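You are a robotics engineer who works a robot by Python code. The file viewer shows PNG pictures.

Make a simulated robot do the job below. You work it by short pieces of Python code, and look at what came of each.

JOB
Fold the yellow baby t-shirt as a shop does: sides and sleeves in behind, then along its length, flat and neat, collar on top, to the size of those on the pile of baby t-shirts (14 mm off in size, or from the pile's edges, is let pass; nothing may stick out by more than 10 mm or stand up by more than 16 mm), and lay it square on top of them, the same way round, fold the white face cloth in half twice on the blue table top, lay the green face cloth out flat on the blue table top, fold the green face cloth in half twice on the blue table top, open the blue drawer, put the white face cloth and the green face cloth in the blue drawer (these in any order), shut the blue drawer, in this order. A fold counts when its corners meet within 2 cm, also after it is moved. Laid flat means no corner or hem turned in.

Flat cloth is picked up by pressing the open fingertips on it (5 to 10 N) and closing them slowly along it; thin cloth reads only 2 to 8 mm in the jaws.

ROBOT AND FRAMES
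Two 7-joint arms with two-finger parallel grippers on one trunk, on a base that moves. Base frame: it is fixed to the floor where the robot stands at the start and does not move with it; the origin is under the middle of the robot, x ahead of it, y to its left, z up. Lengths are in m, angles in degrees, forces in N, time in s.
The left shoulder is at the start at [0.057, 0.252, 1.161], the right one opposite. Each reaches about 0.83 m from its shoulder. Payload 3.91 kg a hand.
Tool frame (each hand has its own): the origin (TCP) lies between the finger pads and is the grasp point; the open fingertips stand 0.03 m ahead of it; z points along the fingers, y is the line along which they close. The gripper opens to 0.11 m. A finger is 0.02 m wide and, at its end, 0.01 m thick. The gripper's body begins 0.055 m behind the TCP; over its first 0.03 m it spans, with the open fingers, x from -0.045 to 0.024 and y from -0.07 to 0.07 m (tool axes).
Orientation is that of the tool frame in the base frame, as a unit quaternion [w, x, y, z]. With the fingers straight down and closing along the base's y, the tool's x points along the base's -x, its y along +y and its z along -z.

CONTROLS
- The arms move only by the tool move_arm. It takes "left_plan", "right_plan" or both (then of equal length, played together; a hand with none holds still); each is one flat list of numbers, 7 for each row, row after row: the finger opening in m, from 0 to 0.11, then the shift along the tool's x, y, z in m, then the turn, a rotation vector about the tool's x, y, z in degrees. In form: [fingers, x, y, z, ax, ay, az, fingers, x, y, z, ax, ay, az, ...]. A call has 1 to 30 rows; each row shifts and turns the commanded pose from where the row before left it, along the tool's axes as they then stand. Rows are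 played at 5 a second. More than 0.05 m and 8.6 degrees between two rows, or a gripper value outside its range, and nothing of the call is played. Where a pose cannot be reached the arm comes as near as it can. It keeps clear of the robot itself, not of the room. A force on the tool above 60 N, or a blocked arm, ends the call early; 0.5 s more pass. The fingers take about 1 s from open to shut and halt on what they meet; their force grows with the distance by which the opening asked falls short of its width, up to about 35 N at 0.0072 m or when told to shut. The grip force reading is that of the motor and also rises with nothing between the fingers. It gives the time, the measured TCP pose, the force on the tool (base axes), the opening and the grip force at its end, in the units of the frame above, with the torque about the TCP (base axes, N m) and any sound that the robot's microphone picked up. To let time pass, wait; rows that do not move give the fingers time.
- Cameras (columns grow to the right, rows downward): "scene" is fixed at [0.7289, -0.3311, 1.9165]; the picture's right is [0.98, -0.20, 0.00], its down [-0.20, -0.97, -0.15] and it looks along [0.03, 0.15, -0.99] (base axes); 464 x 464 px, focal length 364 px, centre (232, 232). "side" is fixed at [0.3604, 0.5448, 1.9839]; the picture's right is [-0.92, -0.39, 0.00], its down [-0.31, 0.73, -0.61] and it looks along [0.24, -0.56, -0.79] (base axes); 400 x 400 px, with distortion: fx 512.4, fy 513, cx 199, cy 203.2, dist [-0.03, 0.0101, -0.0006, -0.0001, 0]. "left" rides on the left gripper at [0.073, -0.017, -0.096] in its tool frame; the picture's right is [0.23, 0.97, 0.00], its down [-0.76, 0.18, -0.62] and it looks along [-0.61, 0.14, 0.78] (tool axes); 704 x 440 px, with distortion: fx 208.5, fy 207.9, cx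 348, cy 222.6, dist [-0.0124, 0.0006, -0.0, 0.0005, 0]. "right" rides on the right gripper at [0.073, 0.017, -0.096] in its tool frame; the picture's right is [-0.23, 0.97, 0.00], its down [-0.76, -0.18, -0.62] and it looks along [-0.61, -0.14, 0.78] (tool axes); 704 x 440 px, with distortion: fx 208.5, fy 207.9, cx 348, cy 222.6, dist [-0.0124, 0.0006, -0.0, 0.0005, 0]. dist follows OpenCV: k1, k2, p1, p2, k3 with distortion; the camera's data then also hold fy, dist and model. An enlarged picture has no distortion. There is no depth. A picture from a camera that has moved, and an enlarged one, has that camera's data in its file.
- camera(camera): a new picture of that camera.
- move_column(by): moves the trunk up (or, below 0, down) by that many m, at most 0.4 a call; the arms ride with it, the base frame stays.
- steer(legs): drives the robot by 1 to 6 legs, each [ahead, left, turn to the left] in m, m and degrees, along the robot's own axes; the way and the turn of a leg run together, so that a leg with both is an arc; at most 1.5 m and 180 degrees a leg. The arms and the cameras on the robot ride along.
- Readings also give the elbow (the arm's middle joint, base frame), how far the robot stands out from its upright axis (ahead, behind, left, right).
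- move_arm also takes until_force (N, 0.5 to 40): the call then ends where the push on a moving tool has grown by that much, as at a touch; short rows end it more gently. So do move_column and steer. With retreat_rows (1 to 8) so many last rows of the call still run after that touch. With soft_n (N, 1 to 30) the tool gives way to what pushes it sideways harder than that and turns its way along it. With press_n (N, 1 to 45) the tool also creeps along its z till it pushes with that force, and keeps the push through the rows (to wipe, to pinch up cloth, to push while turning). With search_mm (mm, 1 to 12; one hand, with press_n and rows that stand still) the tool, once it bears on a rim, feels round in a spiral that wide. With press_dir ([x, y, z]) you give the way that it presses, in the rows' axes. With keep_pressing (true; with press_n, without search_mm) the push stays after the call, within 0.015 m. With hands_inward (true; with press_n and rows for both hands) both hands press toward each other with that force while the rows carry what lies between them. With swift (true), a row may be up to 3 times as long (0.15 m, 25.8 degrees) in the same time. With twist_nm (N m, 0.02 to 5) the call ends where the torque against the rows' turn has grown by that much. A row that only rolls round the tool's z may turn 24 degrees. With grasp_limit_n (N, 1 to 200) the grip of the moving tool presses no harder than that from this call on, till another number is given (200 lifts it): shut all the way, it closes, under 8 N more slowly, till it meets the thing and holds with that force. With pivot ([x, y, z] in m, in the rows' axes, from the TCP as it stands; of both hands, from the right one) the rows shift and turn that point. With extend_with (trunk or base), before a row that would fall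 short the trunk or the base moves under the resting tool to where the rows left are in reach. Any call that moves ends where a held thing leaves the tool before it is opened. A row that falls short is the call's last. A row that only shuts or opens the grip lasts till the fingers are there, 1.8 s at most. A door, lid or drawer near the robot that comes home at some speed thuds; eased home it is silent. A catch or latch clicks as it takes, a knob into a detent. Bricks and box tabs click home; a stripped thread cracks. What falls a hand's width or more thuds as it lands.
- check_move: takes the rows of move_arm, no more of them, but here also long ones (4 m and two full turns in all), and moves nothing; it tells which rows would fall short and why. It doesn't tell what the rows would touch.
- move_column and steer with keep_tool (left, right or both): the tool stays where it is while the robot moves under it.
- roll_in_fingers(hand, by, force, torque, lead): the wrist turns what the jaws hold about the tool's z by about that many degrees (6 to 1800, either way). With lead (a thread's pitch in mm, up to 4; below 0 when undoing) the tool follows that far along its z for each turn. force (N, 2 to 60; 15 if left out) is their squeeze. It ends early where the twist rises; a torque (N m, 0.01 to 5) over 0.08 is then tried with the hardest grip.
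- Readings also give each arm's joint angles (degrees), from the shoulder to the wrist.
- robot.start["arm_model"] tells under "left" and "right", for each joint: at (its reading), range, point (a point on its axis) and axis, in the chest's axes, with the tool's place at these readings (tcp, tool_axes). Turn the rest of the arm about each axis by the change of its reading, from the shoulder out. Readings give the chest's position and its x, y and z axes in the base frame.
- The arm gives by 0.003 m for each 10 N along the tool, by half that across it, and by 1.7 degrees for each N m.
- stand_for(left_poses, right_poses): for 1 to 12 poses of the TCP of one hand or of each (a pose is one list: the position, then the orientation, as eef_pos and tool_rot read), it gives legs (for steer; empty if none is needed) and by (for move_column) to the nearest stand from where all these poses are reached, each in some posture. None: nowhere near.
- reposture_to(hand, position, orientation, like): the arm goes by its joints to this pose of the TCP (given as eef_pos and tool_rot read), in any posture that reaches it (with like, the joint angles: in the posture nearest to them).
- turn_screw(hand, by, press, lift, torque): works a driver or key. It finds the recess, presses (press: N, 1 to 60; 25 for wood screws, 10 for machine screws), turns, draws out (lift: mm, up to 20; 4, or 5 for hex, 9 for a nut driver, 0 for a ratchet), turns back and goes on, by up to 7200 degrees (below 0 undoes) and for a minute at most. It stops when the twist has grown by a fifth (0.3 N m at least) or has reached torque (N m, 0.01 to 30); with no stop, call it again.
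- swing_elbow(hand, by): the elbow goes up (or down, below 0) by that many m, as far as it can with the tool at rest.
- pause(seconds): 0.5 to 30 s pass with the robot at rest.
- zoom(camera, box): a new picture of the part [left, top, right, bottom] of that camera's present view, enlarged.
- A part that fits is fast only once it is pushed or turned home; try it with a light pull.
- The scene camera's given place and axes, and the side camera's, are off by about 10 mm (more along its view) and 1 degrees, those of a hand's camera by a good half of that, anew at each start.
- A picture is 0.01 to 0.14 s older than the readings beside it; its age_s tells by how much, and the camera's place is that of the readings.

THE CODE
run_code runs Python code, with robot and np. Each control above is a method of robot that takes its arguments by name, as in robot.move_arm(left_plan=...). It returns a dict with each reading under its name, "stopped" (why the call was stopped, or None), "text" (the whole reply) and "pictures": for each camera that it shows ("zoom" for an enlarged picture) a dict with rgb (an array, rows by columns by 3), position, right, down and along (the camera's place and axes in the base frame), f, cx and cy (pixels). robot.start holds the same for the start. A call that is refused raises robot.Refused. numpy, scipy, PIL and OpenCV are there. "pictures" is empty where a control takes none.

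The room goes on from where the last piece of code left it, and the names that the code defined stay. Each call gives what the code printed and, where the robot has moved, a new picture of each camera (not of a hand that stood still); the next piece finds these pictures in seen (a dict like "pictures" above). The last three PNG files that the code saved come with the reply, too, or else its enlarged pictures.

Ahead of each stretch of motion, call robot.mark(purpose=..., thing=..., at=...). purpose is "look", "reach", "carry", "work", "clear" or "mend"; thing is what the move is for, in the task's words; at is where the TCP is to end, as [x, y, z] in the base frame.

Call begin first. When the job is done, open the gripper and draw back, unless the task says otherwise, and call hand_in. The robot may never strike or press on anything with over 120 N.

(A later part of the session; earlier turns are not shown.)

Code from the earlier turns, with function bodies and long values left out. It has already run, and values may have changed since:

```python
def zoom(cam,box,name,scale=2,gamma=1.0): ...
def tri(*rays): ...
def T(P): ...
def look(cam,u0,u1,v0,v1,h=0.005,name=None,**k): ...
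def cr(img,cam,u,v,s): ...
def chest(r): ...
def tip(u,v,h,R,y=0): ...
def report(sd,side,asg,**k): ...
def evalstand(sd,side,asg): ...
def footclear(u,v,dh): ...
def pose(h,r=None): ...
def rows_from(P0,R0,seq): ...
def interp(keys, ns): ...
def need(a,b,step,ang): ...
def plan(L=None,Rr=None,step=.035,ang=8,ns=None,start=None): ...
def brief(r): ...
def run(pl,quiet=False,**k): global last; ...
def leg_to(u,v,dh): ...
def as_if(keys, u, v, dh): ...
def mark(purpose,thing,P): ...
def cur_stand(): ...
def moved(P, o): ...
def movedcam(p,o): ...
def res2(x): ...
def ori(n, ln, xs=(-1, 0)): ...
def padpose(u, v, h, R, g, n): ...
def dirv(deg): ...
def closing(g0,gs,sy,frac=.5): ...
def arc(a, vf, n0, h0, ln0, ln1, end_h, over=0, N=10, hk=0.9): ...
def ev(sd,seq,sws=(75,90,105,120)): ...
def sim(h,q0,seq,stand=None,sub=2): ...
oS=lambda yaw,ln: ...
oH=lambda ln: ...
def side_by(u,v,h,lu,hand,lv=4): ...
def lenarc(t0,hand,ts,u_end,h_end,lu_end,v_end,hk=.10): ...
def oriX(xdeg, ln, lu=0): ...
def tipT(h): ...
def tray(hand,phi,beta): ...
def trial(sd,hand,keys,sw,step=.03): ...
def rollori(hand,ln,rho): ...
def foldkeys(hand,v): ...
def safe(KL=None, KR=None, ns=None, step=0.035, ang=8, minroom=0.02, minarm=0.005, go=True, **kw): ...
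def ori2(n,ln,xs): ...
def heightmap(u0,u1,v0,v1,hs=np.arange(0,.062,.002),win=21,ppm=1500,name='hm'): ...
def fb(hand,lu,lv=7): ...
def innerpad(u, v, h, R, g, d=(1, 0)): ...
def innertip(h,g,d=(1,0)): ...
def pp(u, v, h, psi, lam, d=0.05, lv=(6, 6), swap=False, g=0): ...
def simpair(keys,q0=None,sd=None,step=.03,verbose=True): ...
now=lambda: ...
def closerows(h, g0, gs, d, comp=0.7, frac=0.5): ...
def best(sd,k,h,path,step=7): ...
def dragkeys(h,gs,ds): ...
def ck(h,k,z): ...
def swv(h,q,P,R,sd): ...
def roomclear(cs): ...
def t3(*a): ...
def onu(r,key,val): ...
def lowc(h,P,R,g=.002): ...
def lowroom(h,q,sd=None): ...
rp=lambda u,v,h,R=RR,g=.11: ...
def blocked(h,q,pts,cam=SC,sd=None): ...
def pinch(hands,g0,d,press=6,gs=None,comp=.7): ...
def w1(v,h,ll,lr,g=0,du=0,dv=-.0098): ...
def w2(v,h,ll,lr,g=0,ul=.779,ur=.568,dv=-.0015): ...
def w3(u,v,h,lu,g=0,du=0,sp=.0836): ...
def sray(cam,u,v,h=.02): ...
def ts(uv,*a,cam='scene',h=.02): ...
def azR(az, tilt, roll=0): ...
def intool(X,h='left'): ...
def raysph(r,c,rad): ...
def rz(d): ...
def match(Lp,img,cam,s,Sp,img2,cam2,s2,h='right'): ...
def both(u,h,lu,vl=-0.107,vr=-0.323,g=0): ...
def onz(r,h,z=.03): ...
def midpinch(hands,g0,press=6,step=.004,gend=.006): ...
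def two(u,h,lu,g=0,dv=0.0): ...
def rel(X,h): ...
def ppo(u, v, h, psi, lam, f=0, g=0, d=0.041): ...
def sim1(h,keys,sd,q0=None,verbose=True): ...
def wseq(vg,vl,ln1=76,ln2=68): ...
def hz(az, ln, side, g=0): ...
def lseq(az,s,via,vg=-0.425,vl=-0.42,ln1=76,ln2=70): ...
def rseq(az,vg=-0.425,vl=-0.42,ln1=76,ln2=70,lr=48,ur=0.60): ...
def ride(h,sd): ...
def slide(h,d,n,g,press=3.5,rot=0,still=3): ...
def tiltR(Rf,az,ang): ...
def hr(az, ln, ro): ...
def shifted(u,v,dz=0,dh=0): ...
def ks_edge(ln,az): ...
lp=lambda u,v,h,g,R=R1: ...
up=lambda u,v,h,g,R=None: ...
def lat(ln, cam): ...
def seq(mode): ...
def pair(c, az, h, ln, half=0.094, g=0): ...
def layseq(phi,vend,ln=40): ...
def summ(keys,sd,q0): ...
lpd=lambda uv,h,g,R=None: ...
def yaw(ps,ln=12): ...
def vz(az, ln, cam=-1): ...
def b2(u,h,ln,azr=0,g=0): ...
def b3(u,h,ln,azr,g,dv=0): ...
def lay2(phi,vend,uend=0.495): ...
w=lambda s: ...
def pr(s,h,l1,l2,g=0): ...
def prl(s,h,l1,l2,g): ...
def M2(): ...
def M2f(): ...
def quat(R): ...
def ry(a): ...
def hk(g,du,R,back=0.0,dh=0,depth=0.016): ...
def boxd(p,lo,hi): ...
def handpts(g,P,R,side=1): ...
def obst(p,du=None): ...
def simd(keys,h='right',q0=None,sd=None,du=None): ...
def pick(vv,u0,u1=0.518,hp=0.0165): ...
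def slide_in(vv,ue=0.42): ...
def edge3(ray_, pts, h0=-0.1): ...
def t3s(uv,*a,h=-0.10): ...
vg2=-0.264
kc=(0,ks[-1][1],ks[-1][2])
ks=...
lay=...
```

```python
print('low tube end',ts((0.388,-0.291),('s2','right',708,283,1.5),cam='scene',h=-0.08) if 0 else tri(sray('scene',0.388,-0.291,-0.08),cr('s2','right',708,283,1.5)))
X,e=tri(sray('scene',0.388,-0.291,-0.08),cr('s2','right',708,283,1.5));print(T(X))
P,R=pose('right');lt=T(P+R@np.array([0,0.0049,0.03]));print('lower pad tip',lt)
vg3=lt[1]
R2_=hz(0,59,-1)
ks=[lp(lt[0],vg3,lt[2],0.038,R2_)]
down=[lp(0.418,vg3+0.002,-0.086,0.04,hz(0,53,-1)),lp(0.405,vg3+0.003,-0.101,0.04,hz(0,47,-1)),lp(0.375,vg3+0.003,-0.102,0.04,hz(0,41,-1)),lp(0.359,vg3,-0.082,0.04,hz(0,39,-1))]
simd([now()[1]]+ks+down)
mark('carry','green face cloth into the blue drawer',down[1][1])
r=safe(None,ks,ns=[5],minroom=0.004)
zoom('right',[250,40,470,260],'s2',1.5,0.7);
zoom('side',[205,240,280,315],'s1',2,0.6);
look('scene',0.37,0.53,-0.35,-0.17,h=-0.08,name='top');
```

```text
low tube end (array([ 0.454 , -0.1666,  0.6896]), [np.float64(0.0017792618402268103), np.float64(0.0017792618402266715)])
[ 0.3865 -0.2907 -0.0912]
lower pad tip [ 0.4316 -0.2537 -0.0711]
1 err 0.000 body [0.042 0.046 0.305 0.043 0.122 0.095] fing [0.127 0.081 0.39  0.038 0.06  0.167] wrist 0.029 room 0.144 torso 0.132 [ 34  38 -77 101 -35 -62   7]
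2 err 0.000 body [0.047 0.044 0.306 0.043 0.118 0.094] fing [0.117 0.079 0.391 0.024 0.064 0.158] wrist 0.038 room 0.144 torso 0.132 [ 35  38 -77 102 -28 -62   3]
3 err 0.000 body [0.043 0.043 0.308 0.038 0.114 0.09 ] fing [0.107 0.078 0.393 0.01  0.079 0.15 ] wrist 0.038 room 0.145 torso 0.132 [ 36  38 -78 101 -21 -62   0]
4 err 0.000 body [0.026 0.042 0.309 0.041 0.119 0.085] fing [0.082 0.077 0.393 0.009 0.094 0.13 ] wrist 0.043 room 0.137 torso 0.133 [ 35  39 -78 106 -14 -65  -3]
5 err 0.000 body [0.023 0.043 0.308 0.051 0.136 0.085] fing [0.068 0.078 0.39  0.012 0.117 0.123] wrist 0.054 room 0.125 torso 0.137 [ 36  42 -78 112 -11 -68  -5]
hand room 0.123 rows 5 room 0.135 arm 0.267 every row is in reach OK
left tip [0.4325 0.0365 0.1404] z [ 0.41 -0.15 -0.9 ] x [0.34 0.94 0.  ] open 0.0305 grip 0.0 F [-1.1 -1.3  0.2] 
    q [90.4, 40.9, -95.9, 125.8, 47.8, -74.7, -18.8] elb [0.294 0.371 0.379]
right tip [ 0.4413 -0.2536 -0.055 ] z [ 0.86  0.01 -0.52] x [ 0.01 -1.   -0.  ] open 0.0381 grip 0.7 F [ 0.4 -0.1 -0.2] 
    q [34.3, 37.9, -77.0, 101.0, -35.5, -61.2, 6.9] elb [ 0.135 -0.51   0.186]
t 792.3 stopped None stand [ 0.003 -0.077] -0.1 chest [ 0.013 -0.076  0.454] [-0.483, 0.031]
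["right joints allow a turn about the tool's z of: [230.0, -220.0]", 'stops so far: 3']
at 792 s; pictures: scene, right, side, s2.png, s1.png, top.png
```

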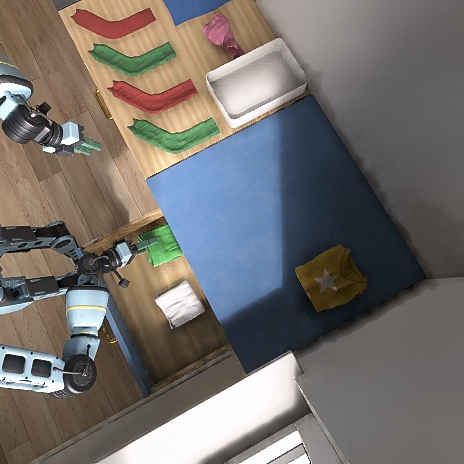

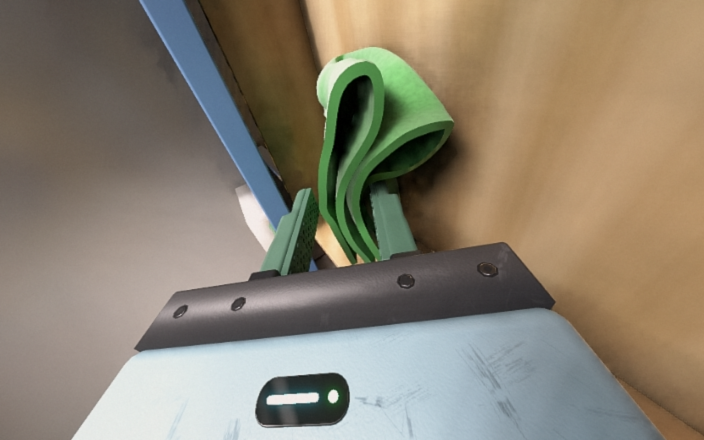

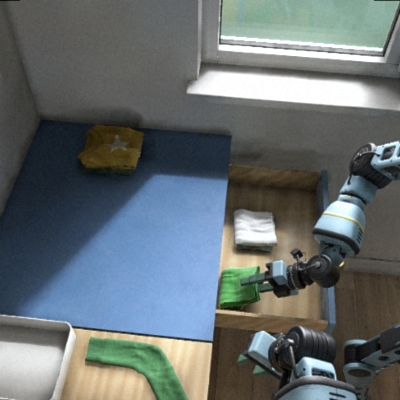

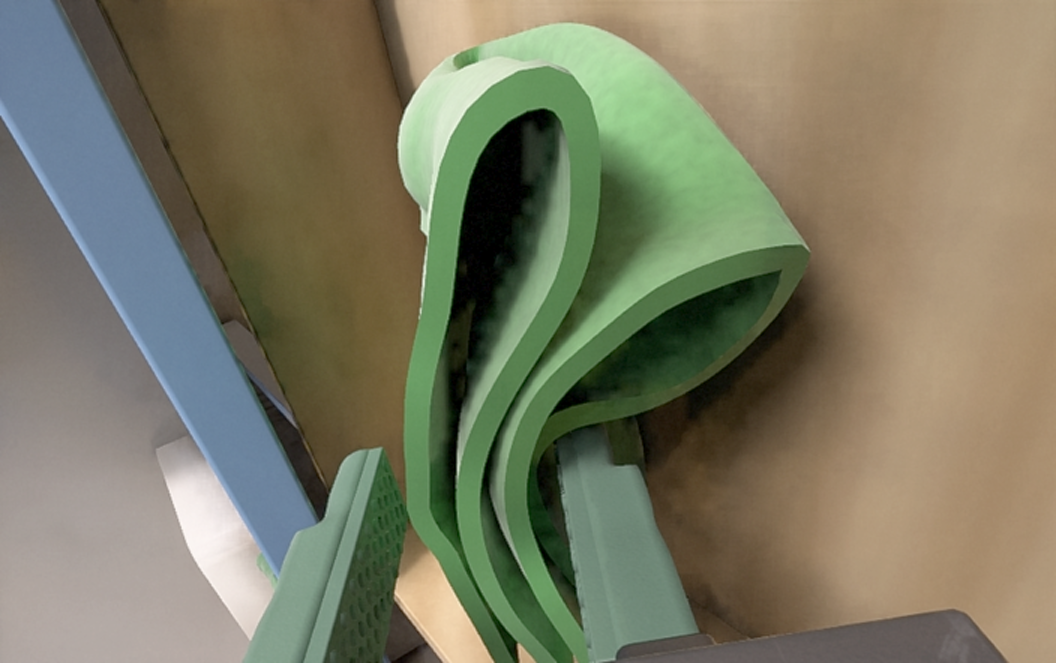

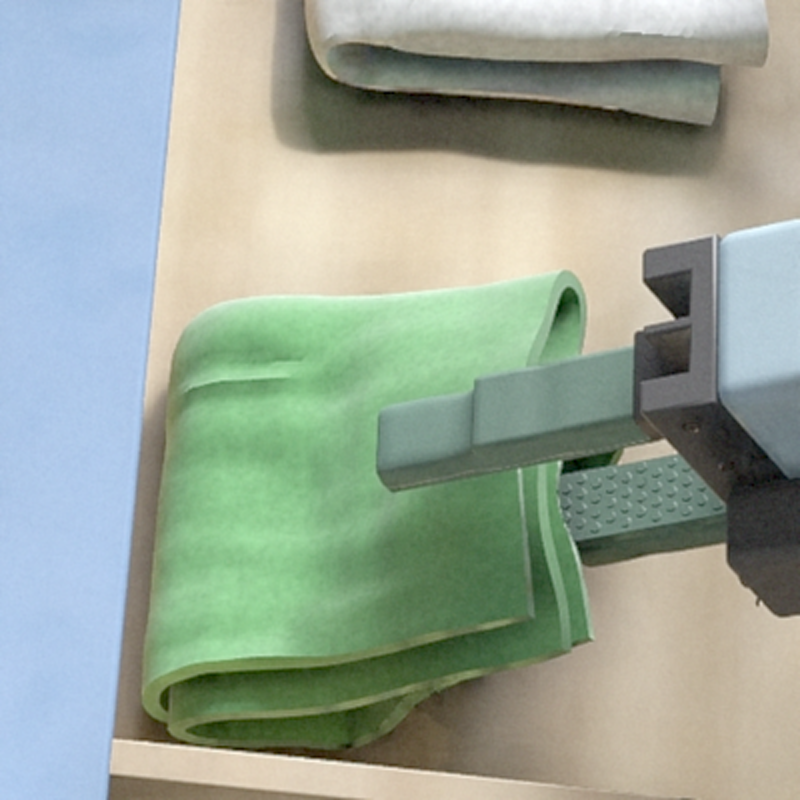

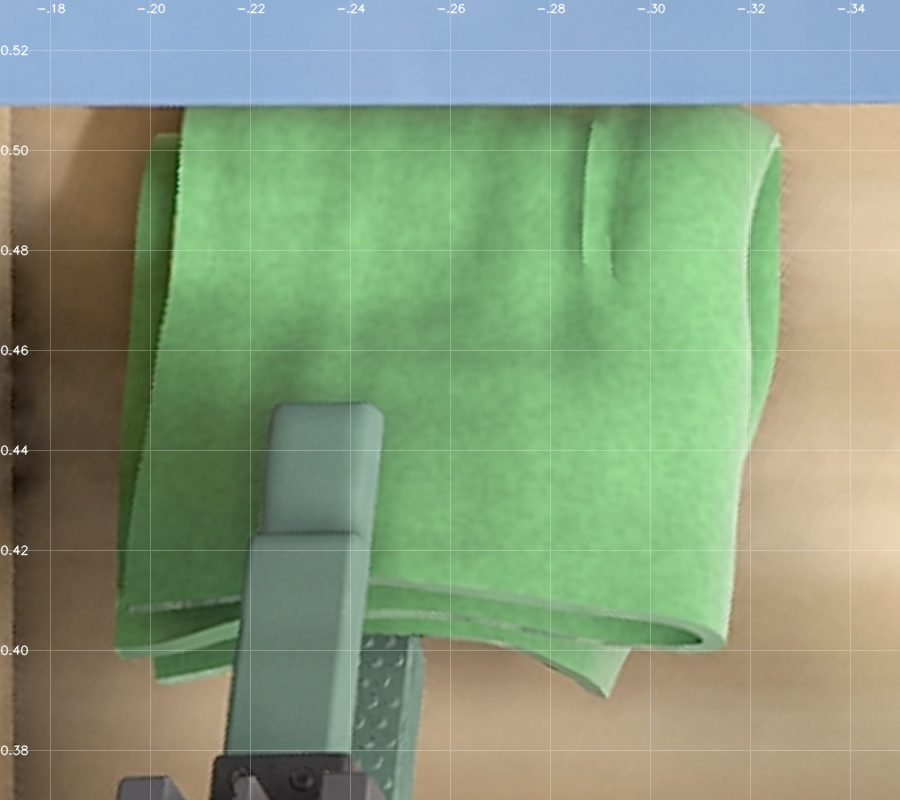

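```python
down=[lp(0.420,vg3+0.003,-0.085,0.04,hz(0,55,-1)),lp(0.410,vg3+0.005,-0.1015,0.04,hz(0,51,-1))]
simd([now()[1]]+down)
r=safe(None,down,ns=[3,4],minroom=0.004)
zoom('right',[250,40,470,260],'s2',1.5,0.7);
zoom('side',[205,240,280,315],'s1',2,0.6);
look('scene',0.36,0.52,-0.35,-0.17,h=-0.095,name='top');
```

```text
1 err 0.000 body [0.042 0.043 0.307 0.041 0.12  0.093] fing [0.117 0.078 0.392 0.025 0.065 0.159] wrist 0.032 room 0.145 torso 0.131 [ 34  37 -77 101 -31 -62   5]
2 err 0.000 body [0.036 0.041 0.309 0.031 0.117 0.087] fing [0.11  0.076 0.394 0.009 0.076 0.153] wrist 0.028 room 0.148 torso 0.130 [ 34  37 -78 100 -27 -61   3]
hand room 0.123 rows 7 room 0.137 arm 0.267 every row is in reach OK
left tip [0.4325 0.0365 0.1404] z [ 0.41 -0.15 -0.9 ] x [0.34 0.94 0.  ] open 0.0305 grip 0.1 F [-1.  -1.4  0.2] 
    q [90.4, 40.9, -95.9, 125.8, 47.8, -74.7, -18.8] elb [0.294 0.371 0.379]
right tip [ 0.423  -0.2489 -0.0859] z [ 0.78 -0.   -0.62] x [-0. -1.  0.] open 0.0412 grip 0.0 F [ 0.5 -0.4  0.5] 
    q [34.0, 36.4, -77.3, 99.4, -27.9, -61.0, 3.3] elb [ 0.133 -0.502  0.181]
t 794.3 stopped None stand [ 0.003 -0.077] -0.1 chest [ 0.013 -0.076  0.454] [-0.483, 0.031]
["right joints allow a turn about the tool's z of: [210.0, -220.0]", 'stops so far: 3']
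at 794 s; pictures: scene, right, side, s2.png, s1.png, top.png
```

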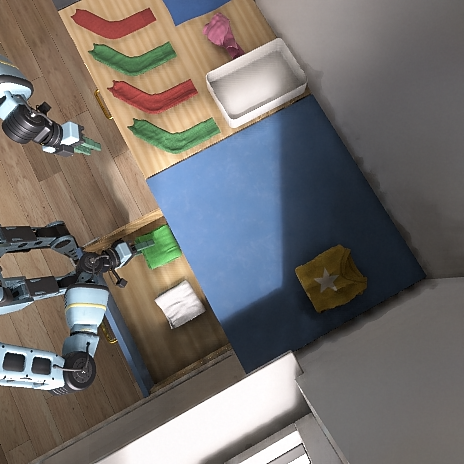

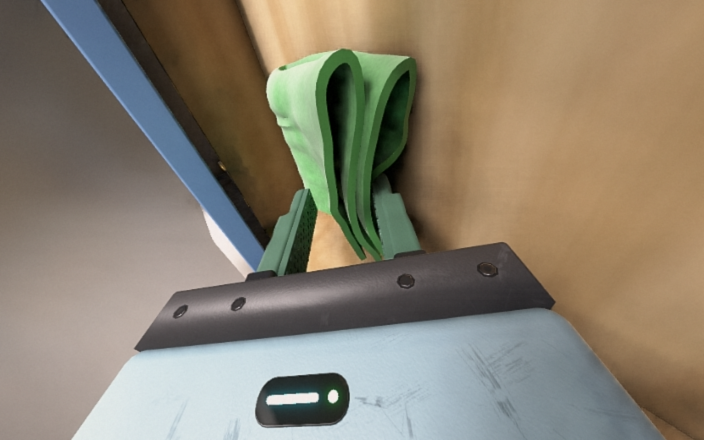

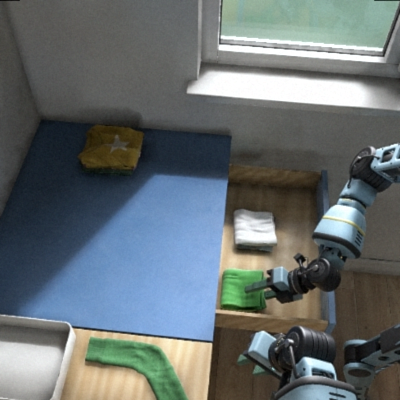

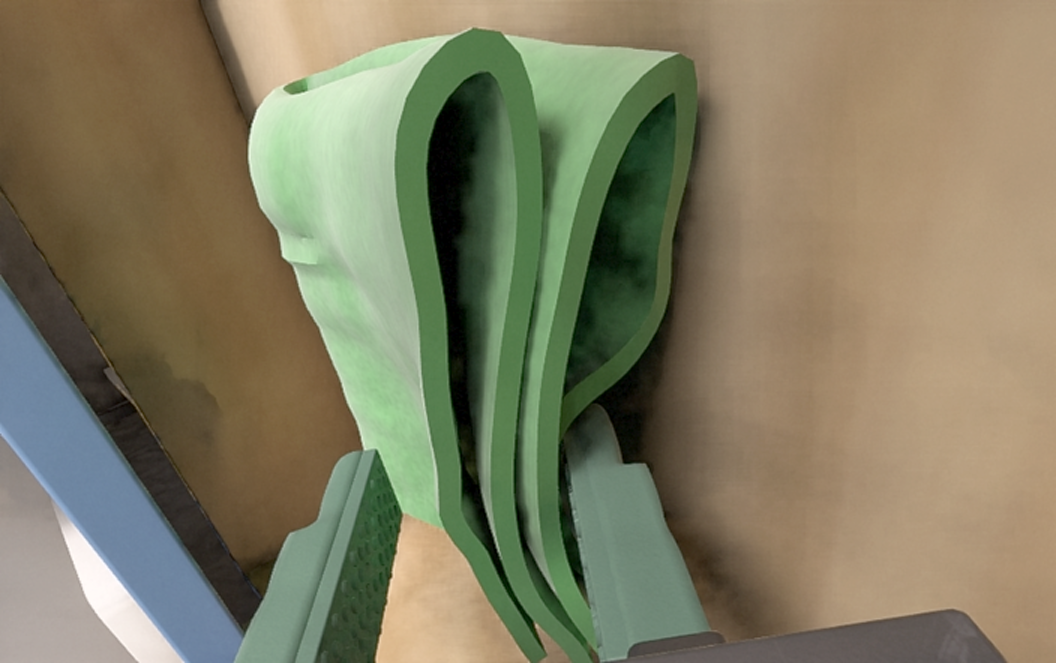

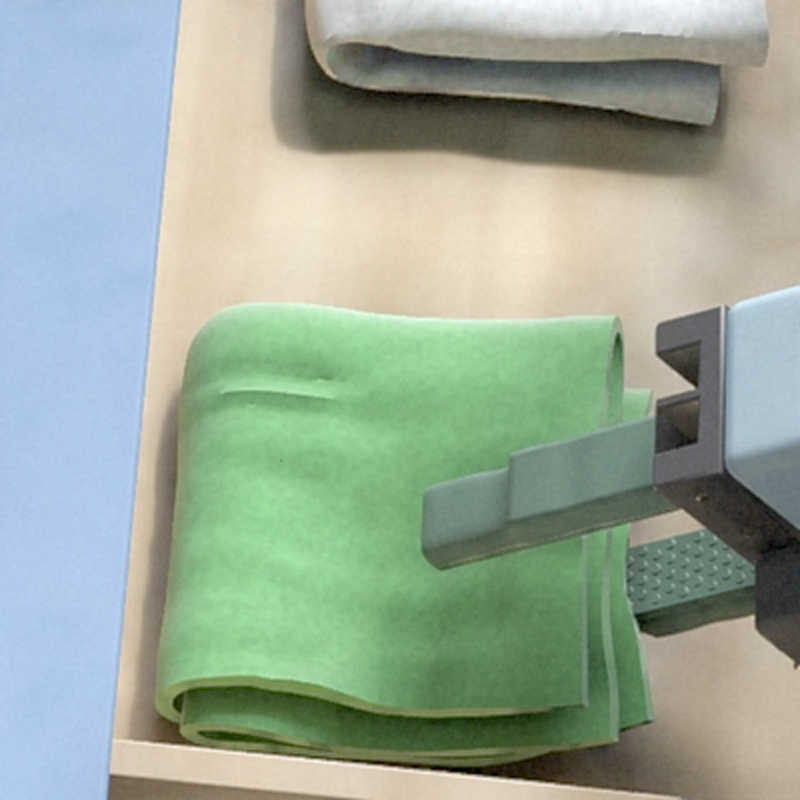

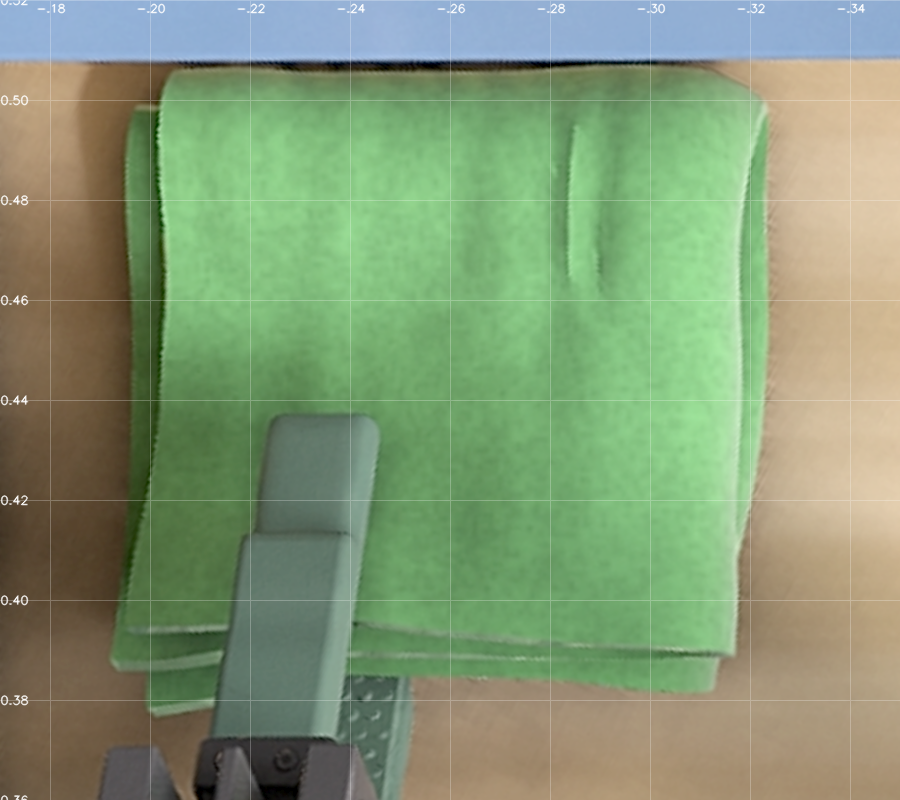

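```python
vv=vg3+0.005
ks=[lp(0.393,vv,-0.1035,0.044,hz(0,46,-1)),lp(0.374,vv,-0.1025,0.046,hz(0,41,-1)),lp(0.360,vv-0.004,-0.082,0.046,hz(0,39,-1)),(0.04,*tip(0.345,vv-0.035,-0.02,hz(0,42,-1)))]
simd([now()[1]]+ks)
mark('clear','green face cloth',ks[-1][1])
r=safe(None,ks,ns=[3,3,2,3],minroom=0.004)
zoom('right',[250,40,470,260],'s2',1.5,0.7);
zoom('side',[205,245,280,320],'s1',2,0.6);
look('scene',0.35,0.52,-0.35,-0.17,h=-0.10,name='top');
```

```text
1 err 0.000 body [0.033 0.041 0.31  0.035 0.12  0.086] fing [0.096 0.076 0.395 0.007 0.088 0.142] wrist 0.033 room 0.145 torso 0.131 [ 35  38 -77 103 -20 -63  -1]
2 err 0.000 body [0.028 0.041 0.311 0.044 0.126 0.086] fing [0.081 0.076 0.395 0.008 0.101 0.131] wrist 0.045 room 0.139 torso 0.134 [ 35  39 -78 106 -14 -65  -4]
3 err 0.000 body [0.027 0.042 0.309 0.054 0.134 0.09 ] fing [0.069 0.077 0.391 0.014 0.111 0.124] wrist 0.057 room 0.126 torso 0.137 [ 35  41 -77 112 -10 -68  -6]
4 err 0.000 body [0.026 0.047 0.287 0.079 0.151 0.08 ] fing [0.056 0.082 0.36  0.037 0.118 0.11 ] wrist 0.081 room 0.089 torso 0.108 [ 32  51 -77 125 -15 -72  -3]
hand room 0.125 rows 11 room 0.089 arm 0.270 every row is in reach OK
left tip [0.4326 0.0367 0.1402] z [ 0.41 -0.15 -0.9 ] x [ 0.34  0.94 -0.  ] open 0.0305 grip 0.0 F [-0.8 -1.1  0.4] 
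    q [90.4, 40.9, -95.9, 125.8, 47.8, -74.6, -18.8] elb [0.294 0.371 0.379]
right tip [ 0.3452 -0.2835 -0.0194] z [ 0.66  0.   -0.75] x [ 0.01 -1.    0.  ] open 0.04 grip 0.0 F [ 0.6 -0.1  0. ] 
    q [32.5, 50.9, -77.4, 125.2, -14.3, -72.0, -4.0] elb [ 0.11  -0.568  0.229]
t 797.0 stopped None stand [ 0.003 -0.077] -0.1 chest [ 0.013 -0.076  0.454] [-0.483, 0.031]
["right joints allow a turn about the tool's z of: [240.0, -210.0]", 'stops so far: 3']
at 797 s; pictures: scene, right, side, s2.png, s1.png, top.png
```

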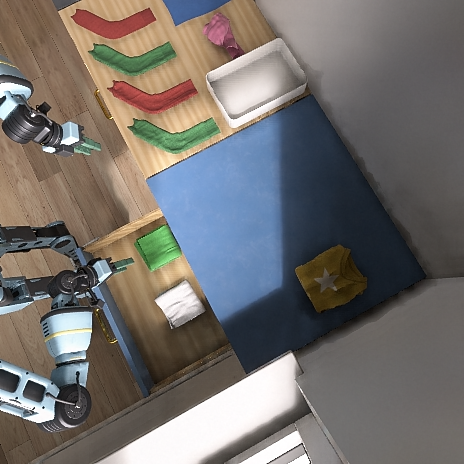

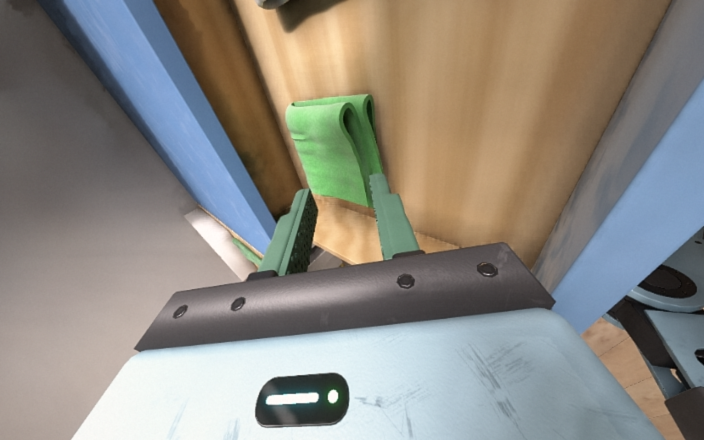

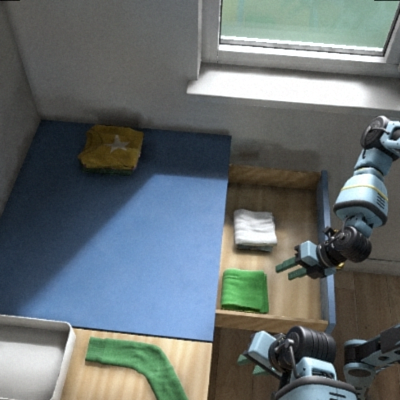

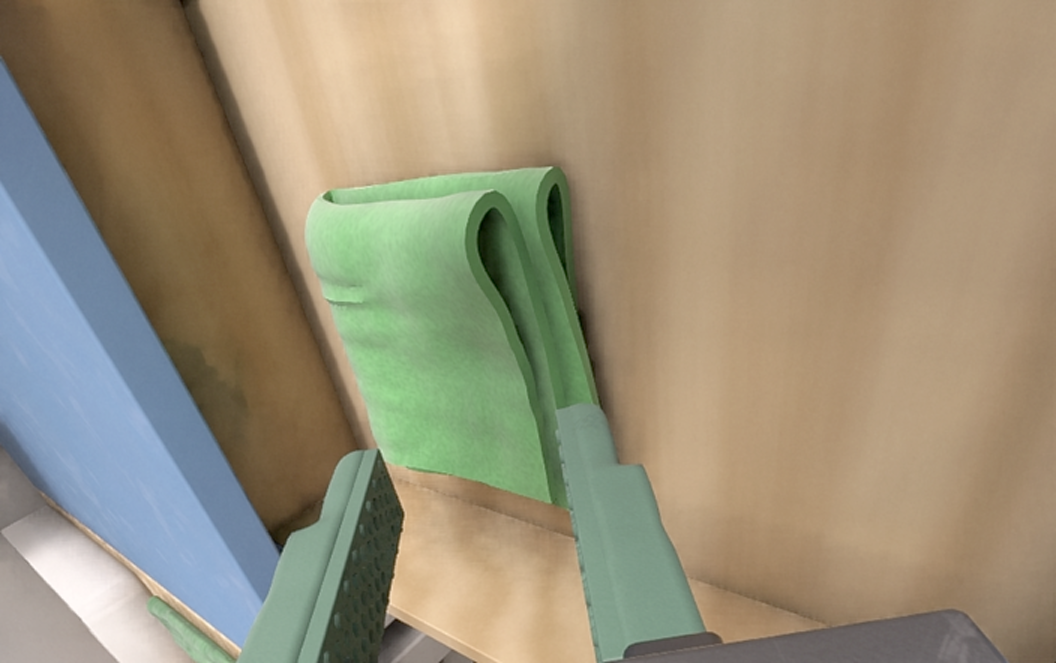

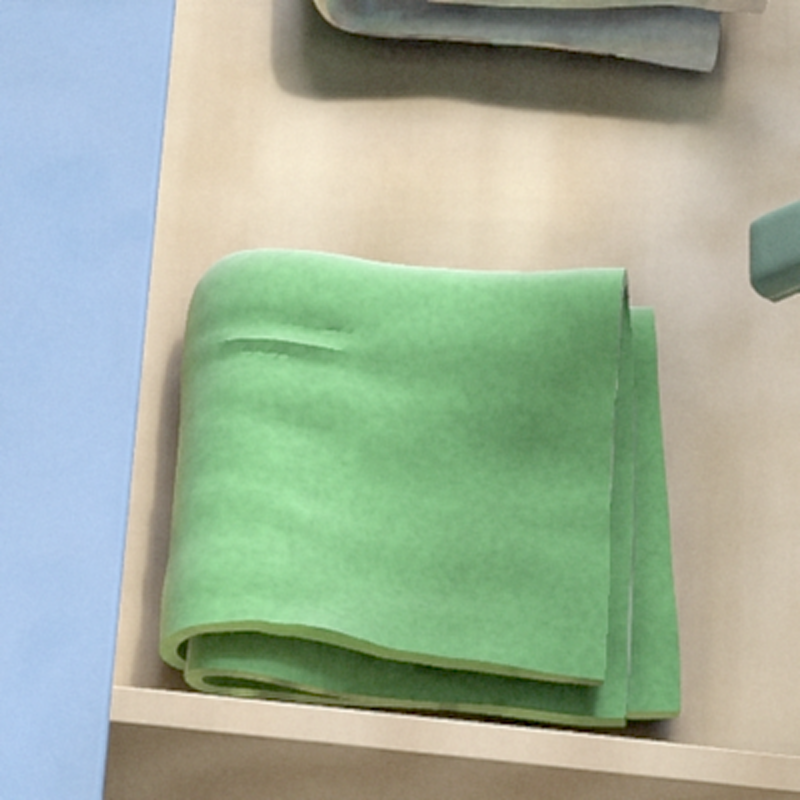

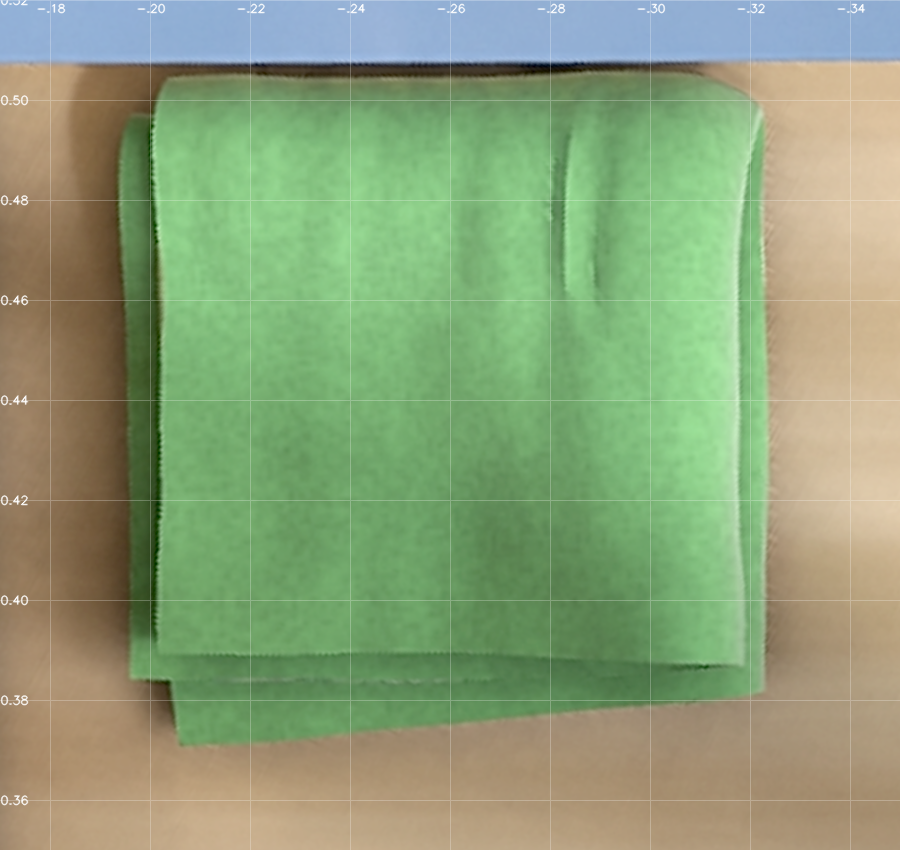

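```python
print('D',t3s((0.3892,-0.2015),('s1','side',602,682,2)))
print('C',t3s((0.3842,-0.196),('s1','side',626,721,2)))
print('B',t3s((0.371,-0.2058),('s1','side',679,714,2)))
print('tube top',t3s((0.387,-0.3188),('s1','side',627,275,2)))
print('tube low',t3s((0.382,-0.323),('s1','side',655,311,2)))
RQ=hz(0,22,-1);vq=-0.233
ks=[lp(0.3795,vq,-0.080,0.028,RQ),lp(0.380,vq,-0.1065,0.028,RQ)]
simd([now()[1]]+ks+[(0,*tip(0.385,vq,-0.07,hz(0,28,-1))),(0,*tip(0.372,vq,-0.085,hz(0,32,-1)))]);
```

```text
D (array([ 0.3914, -0.2026, -0.0953]), array([0.0014, 0.0014]))
C (array([ 0.3848, -0.1955, -0.1018]), array([0.0009, 0.0009]))
B (array([ 0.3702, -0.203 , -0.1107]), array([0.0012, 0.0012]))
tube top (array([ 0.3892, -0.3199, -0.0925]), array([0.0009, 0.0009]))
tube low (array([ 0.3802, -0.321 , -0.1127]), array([0.0004, 0.0004]))
1 err 0.000 body [0.036 0.031 0.296 0.096 0.095 0.09 ] fing [0.065 0.06  0.369 0.034 0.105 0.121] wrist 0.118 room 0.096 torso 0.118 [ 43  36 -75 106  16 -73 -18]
2 err 0.000 body [0.06  0.025 0.328 0.069 0.09  0.125] fing [0.106 0.06  0.411 0.008 0.109 0.162] wrist 0.099 room 0.154 torso 0.125 [ 42  35 -75 101  15 -69 -18]
3 err 0.000 body [0.053 0.025 0.328 0.072 0.094 0.122] fing [0.107 0.06  0.411 0.014 0.116 0.164] wrist 0.098 room 0.145 torso 0.127 [ 41  38 -76 109   7 -72 -13]
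4 err 0.000 body [0.027 0.025 0.328 0.068 0.121 0.097] fing [0.087 0.06  0.411 0.028 0.132 0.151] wrist 0.076 room 0.144 torso 0.132 [ 37  38 -77 108  -2 -70  -9]
at 797 s; pictures: none, as the robot has not moved
```

```python
mark('mend','green face cloth',ks[-1][1])
r=safe(None,ks,ns=[5,4],minroom=0.004)
zoom('right',[270,110,430,260],'s3',1.5,0.7);
if not r['stopped'] and r['right_contact_force'][2]<12:
    r=safe(None,[lp(0.380,vq,-0.1062,0.014,RQ)],ns=[5],minroom=0.004)
zoom('right',[270,110,430,260],'s2',1.5,0.7);
zoom('side',[240,275,285,320],'s1',2,0.6);
```

```text
hand room 0.093 rows 9 room 0.103 arm 0.225 every row is in reach OK
left tip [0.4325 0.0365 0.1405] z [ 0.41 -0.15 -0.9 ] x [0.34 0.94 0.  ] open 0.0305 grip 0.0 F [-1.2 -1.   0.2] 
    q [90.2, 40.8, -96.0, 125.6, 47.7, -74.5, -18.8] elb [0.294 0.371 0.38 ]
right tip [ 0.3931 -0.2334 -0.1013] z [ 0.38 -0.   -0.93] x [-0. -1.  0.] open 0.0272 grip 0.1 F [0.6 0.  0.5] 
    q [42.6, 34.8, -76.1, 100.8, 14.7, -68.7, -16.9] elb [ 0.176 -0.494  0.197]
t 799.2 stopped None stand [ 0.003 -0.077] -0.1 chest [ 0.013 -0.076  0.455] [-0.483, 0.031]
["right joints allow a turn about the tool's z of: [190.0, -210.0]", 'stops so far: 3']
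hand room 0.095 rows 5 room 0.127 arm 0.235 every row is in reach OK
left tip [0.4325 0.0365 0.1404] z [ 0.41 -0.15 -0.9 ] x [ 0.34  0.94 -0.  ] open 0.0305 grip 0.0 F [-1.6 -1.1  0.3] 
    q [90.2, 40.8, -96.0, 125.6, 47.7, -74.5, -18.8] elb [0.294 0.371 0.38 ]
right tip [ 0.3869 -0.233  -0.1025] z [ 0.38  0.   -0.93] x [-0. -1. -0.] open 0.0126 grip 0.7 F [ 0.9 -0.2  1.2] 
    q [42.0, 35.1, -76.2, 101.5, 14.1, -68.8, -16.5] elb [ 0.172 -0.496  0.196]
t 800.4 stopped None stand [ 0.003 -0.077] -0.1 chest [ 0.013 -0.076  0.455] [-0.483, 0.031]
["right joints allow a turn about the tool's z of: [190.0, -210.0]", 'stops so far: 3']
at 800 s; pictures: scene, right, side, s3.png, s2.png, s1.png
```

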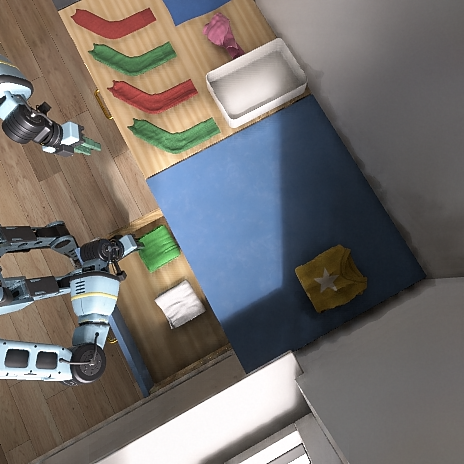

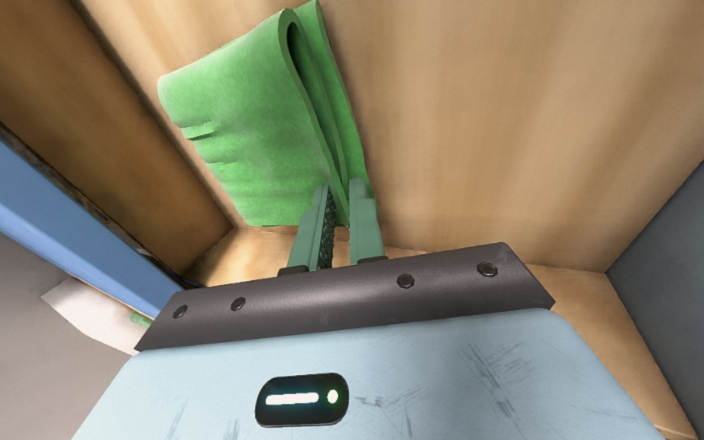

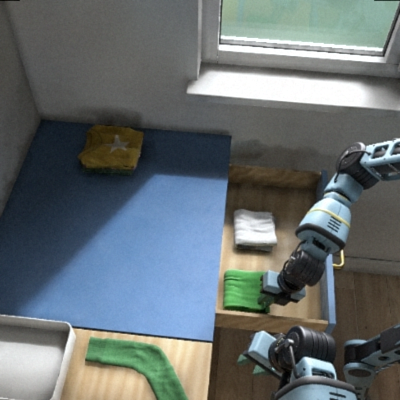

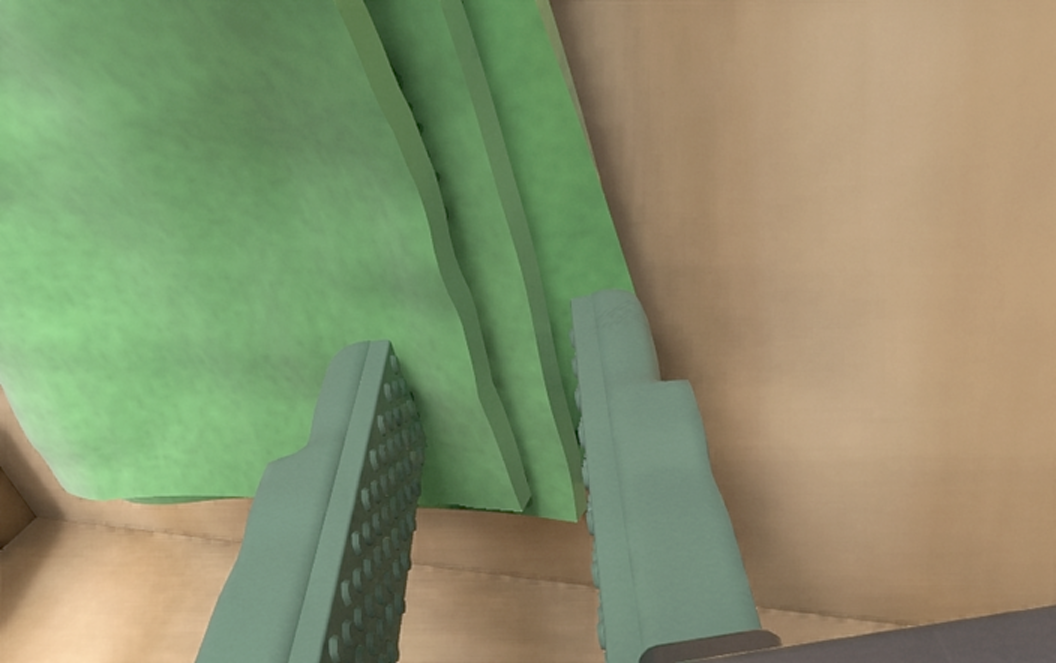

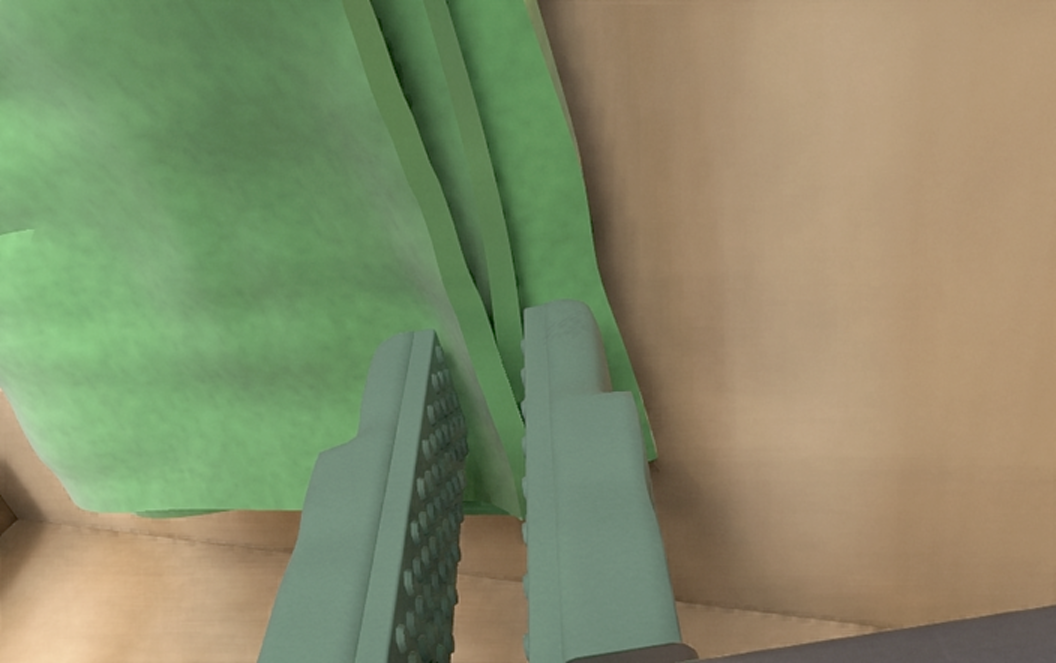

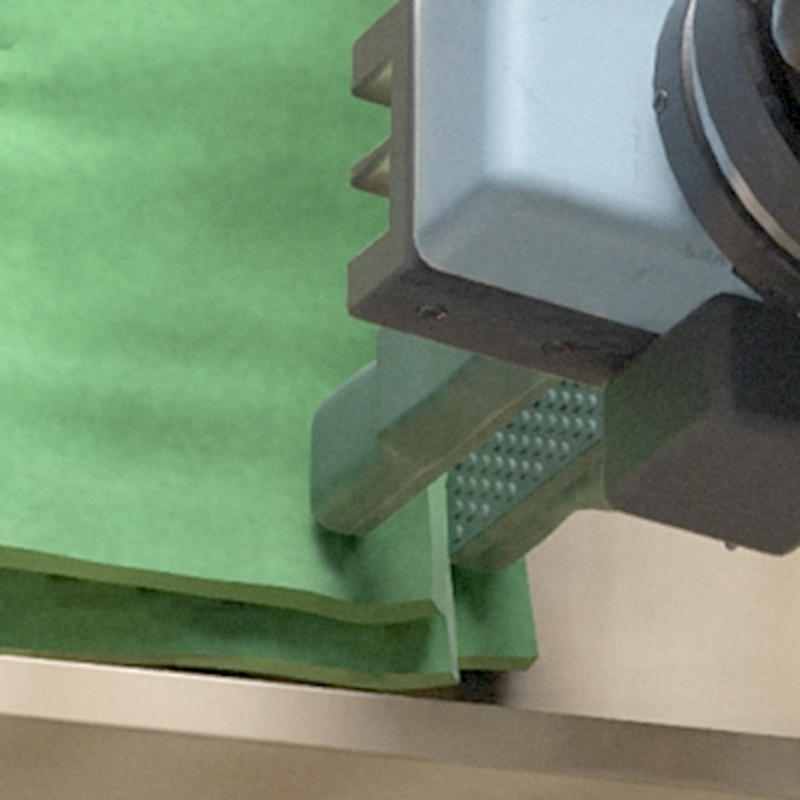

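```python
kc=(0,*tip(0.3855,vq,-0.1052,RQ))
r=safe(None,[(0.0126,*tip(0.3865,vq,-0.1048,RQ)),kc,kc],ns=[1,3,2],minroom=0.004)
if r['stopped'] : r=safe(None,[kc],ns=[2],minroom=0.004)
if r['right_opening']>0.0015:
    r=safe(None,[(0,*tip(0.385,vq,-0.088,hz(0,24,-1)))],ns=[3],minroom=0.004)
zoom('right',[270,110,430,260],'s2',1.5,0.7);
zoom('side',[240,275,285,320],'s1',2,0.6);
```

```text
hand room 0.099 rows 6 room 0.132 arm 0.237 every row is in reach OK
left tip [0.4324 0.0365 0.1403] z [ 0.41 -0.15 -0.9 ] x [ 0.34  0.94 -0.  ] open 0.0305 grip 0.1 F [-1.5 -0.8  0.2] 
    q [90.2, 40.8, -96.0, 125.6, 47.7, -74.5, -18.8] elb [0.294 0.371 0.38 ]
right tip [ 0.3858 -0.2327 -0.1051] z [ 0.38 -0.01 -0.93] x [-0. -1.  0.] open 0.0042 grip 34.9 F [ 1.8 -0.9  4.6] 
    q [41.7, 34.8, -76.4, 101.1, 13.5, -69.0, -16.3] elb [ 0.172 -0.494  0.195]
t 802.2 stopped None stand [ 0.003 -0.077] -0.1 chest [ 0.012 -0.076  0.455] [-0.483, 0.031]
["right joints allow a turn about the tool's z of: [190.0, -210.0]", 'stops so far: 3']
hand room 0.103 rows 3 room 0.134 arm 0.235 every row is in reach OK
left tip [0.4325 0.0365 0.1407] z [ 0.41 -0.15 -0.9 ] x [0.34 0.94 0.  ] open 0.0305 grip 0.1 F [-1.5 -0.9  0.3] 
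    q [90.2, 40.8, -96.0, 125.7, 47.7, -74.5, -18.8] elb [0.294 0.371 0.38 ]
right tip [ 0.3844 -0.2335 -0.0892] z [ 0.4   0.   -0.92] x [ 0. -1. -0.] open 0.0042 grip 35.3 F [ 0.7 -0.2  0.1] 
    q [41.6, 36.4, -76.1, 104.9, 12.2, -70.2, -15.7] elb [ 0.169 -0.502  0.199]
t 803.2 stopped None stand [ 0.003 -0.077] -0.1 chest [ 0.013 -0.076  0.455] [-0.483, 0.031]
["right joints allow a turn about the tool's z of: [190.0, -210.0]", 'stops so far: 3']
at 803 s; pictures: scene, right, side, s2.png, s1.png
```

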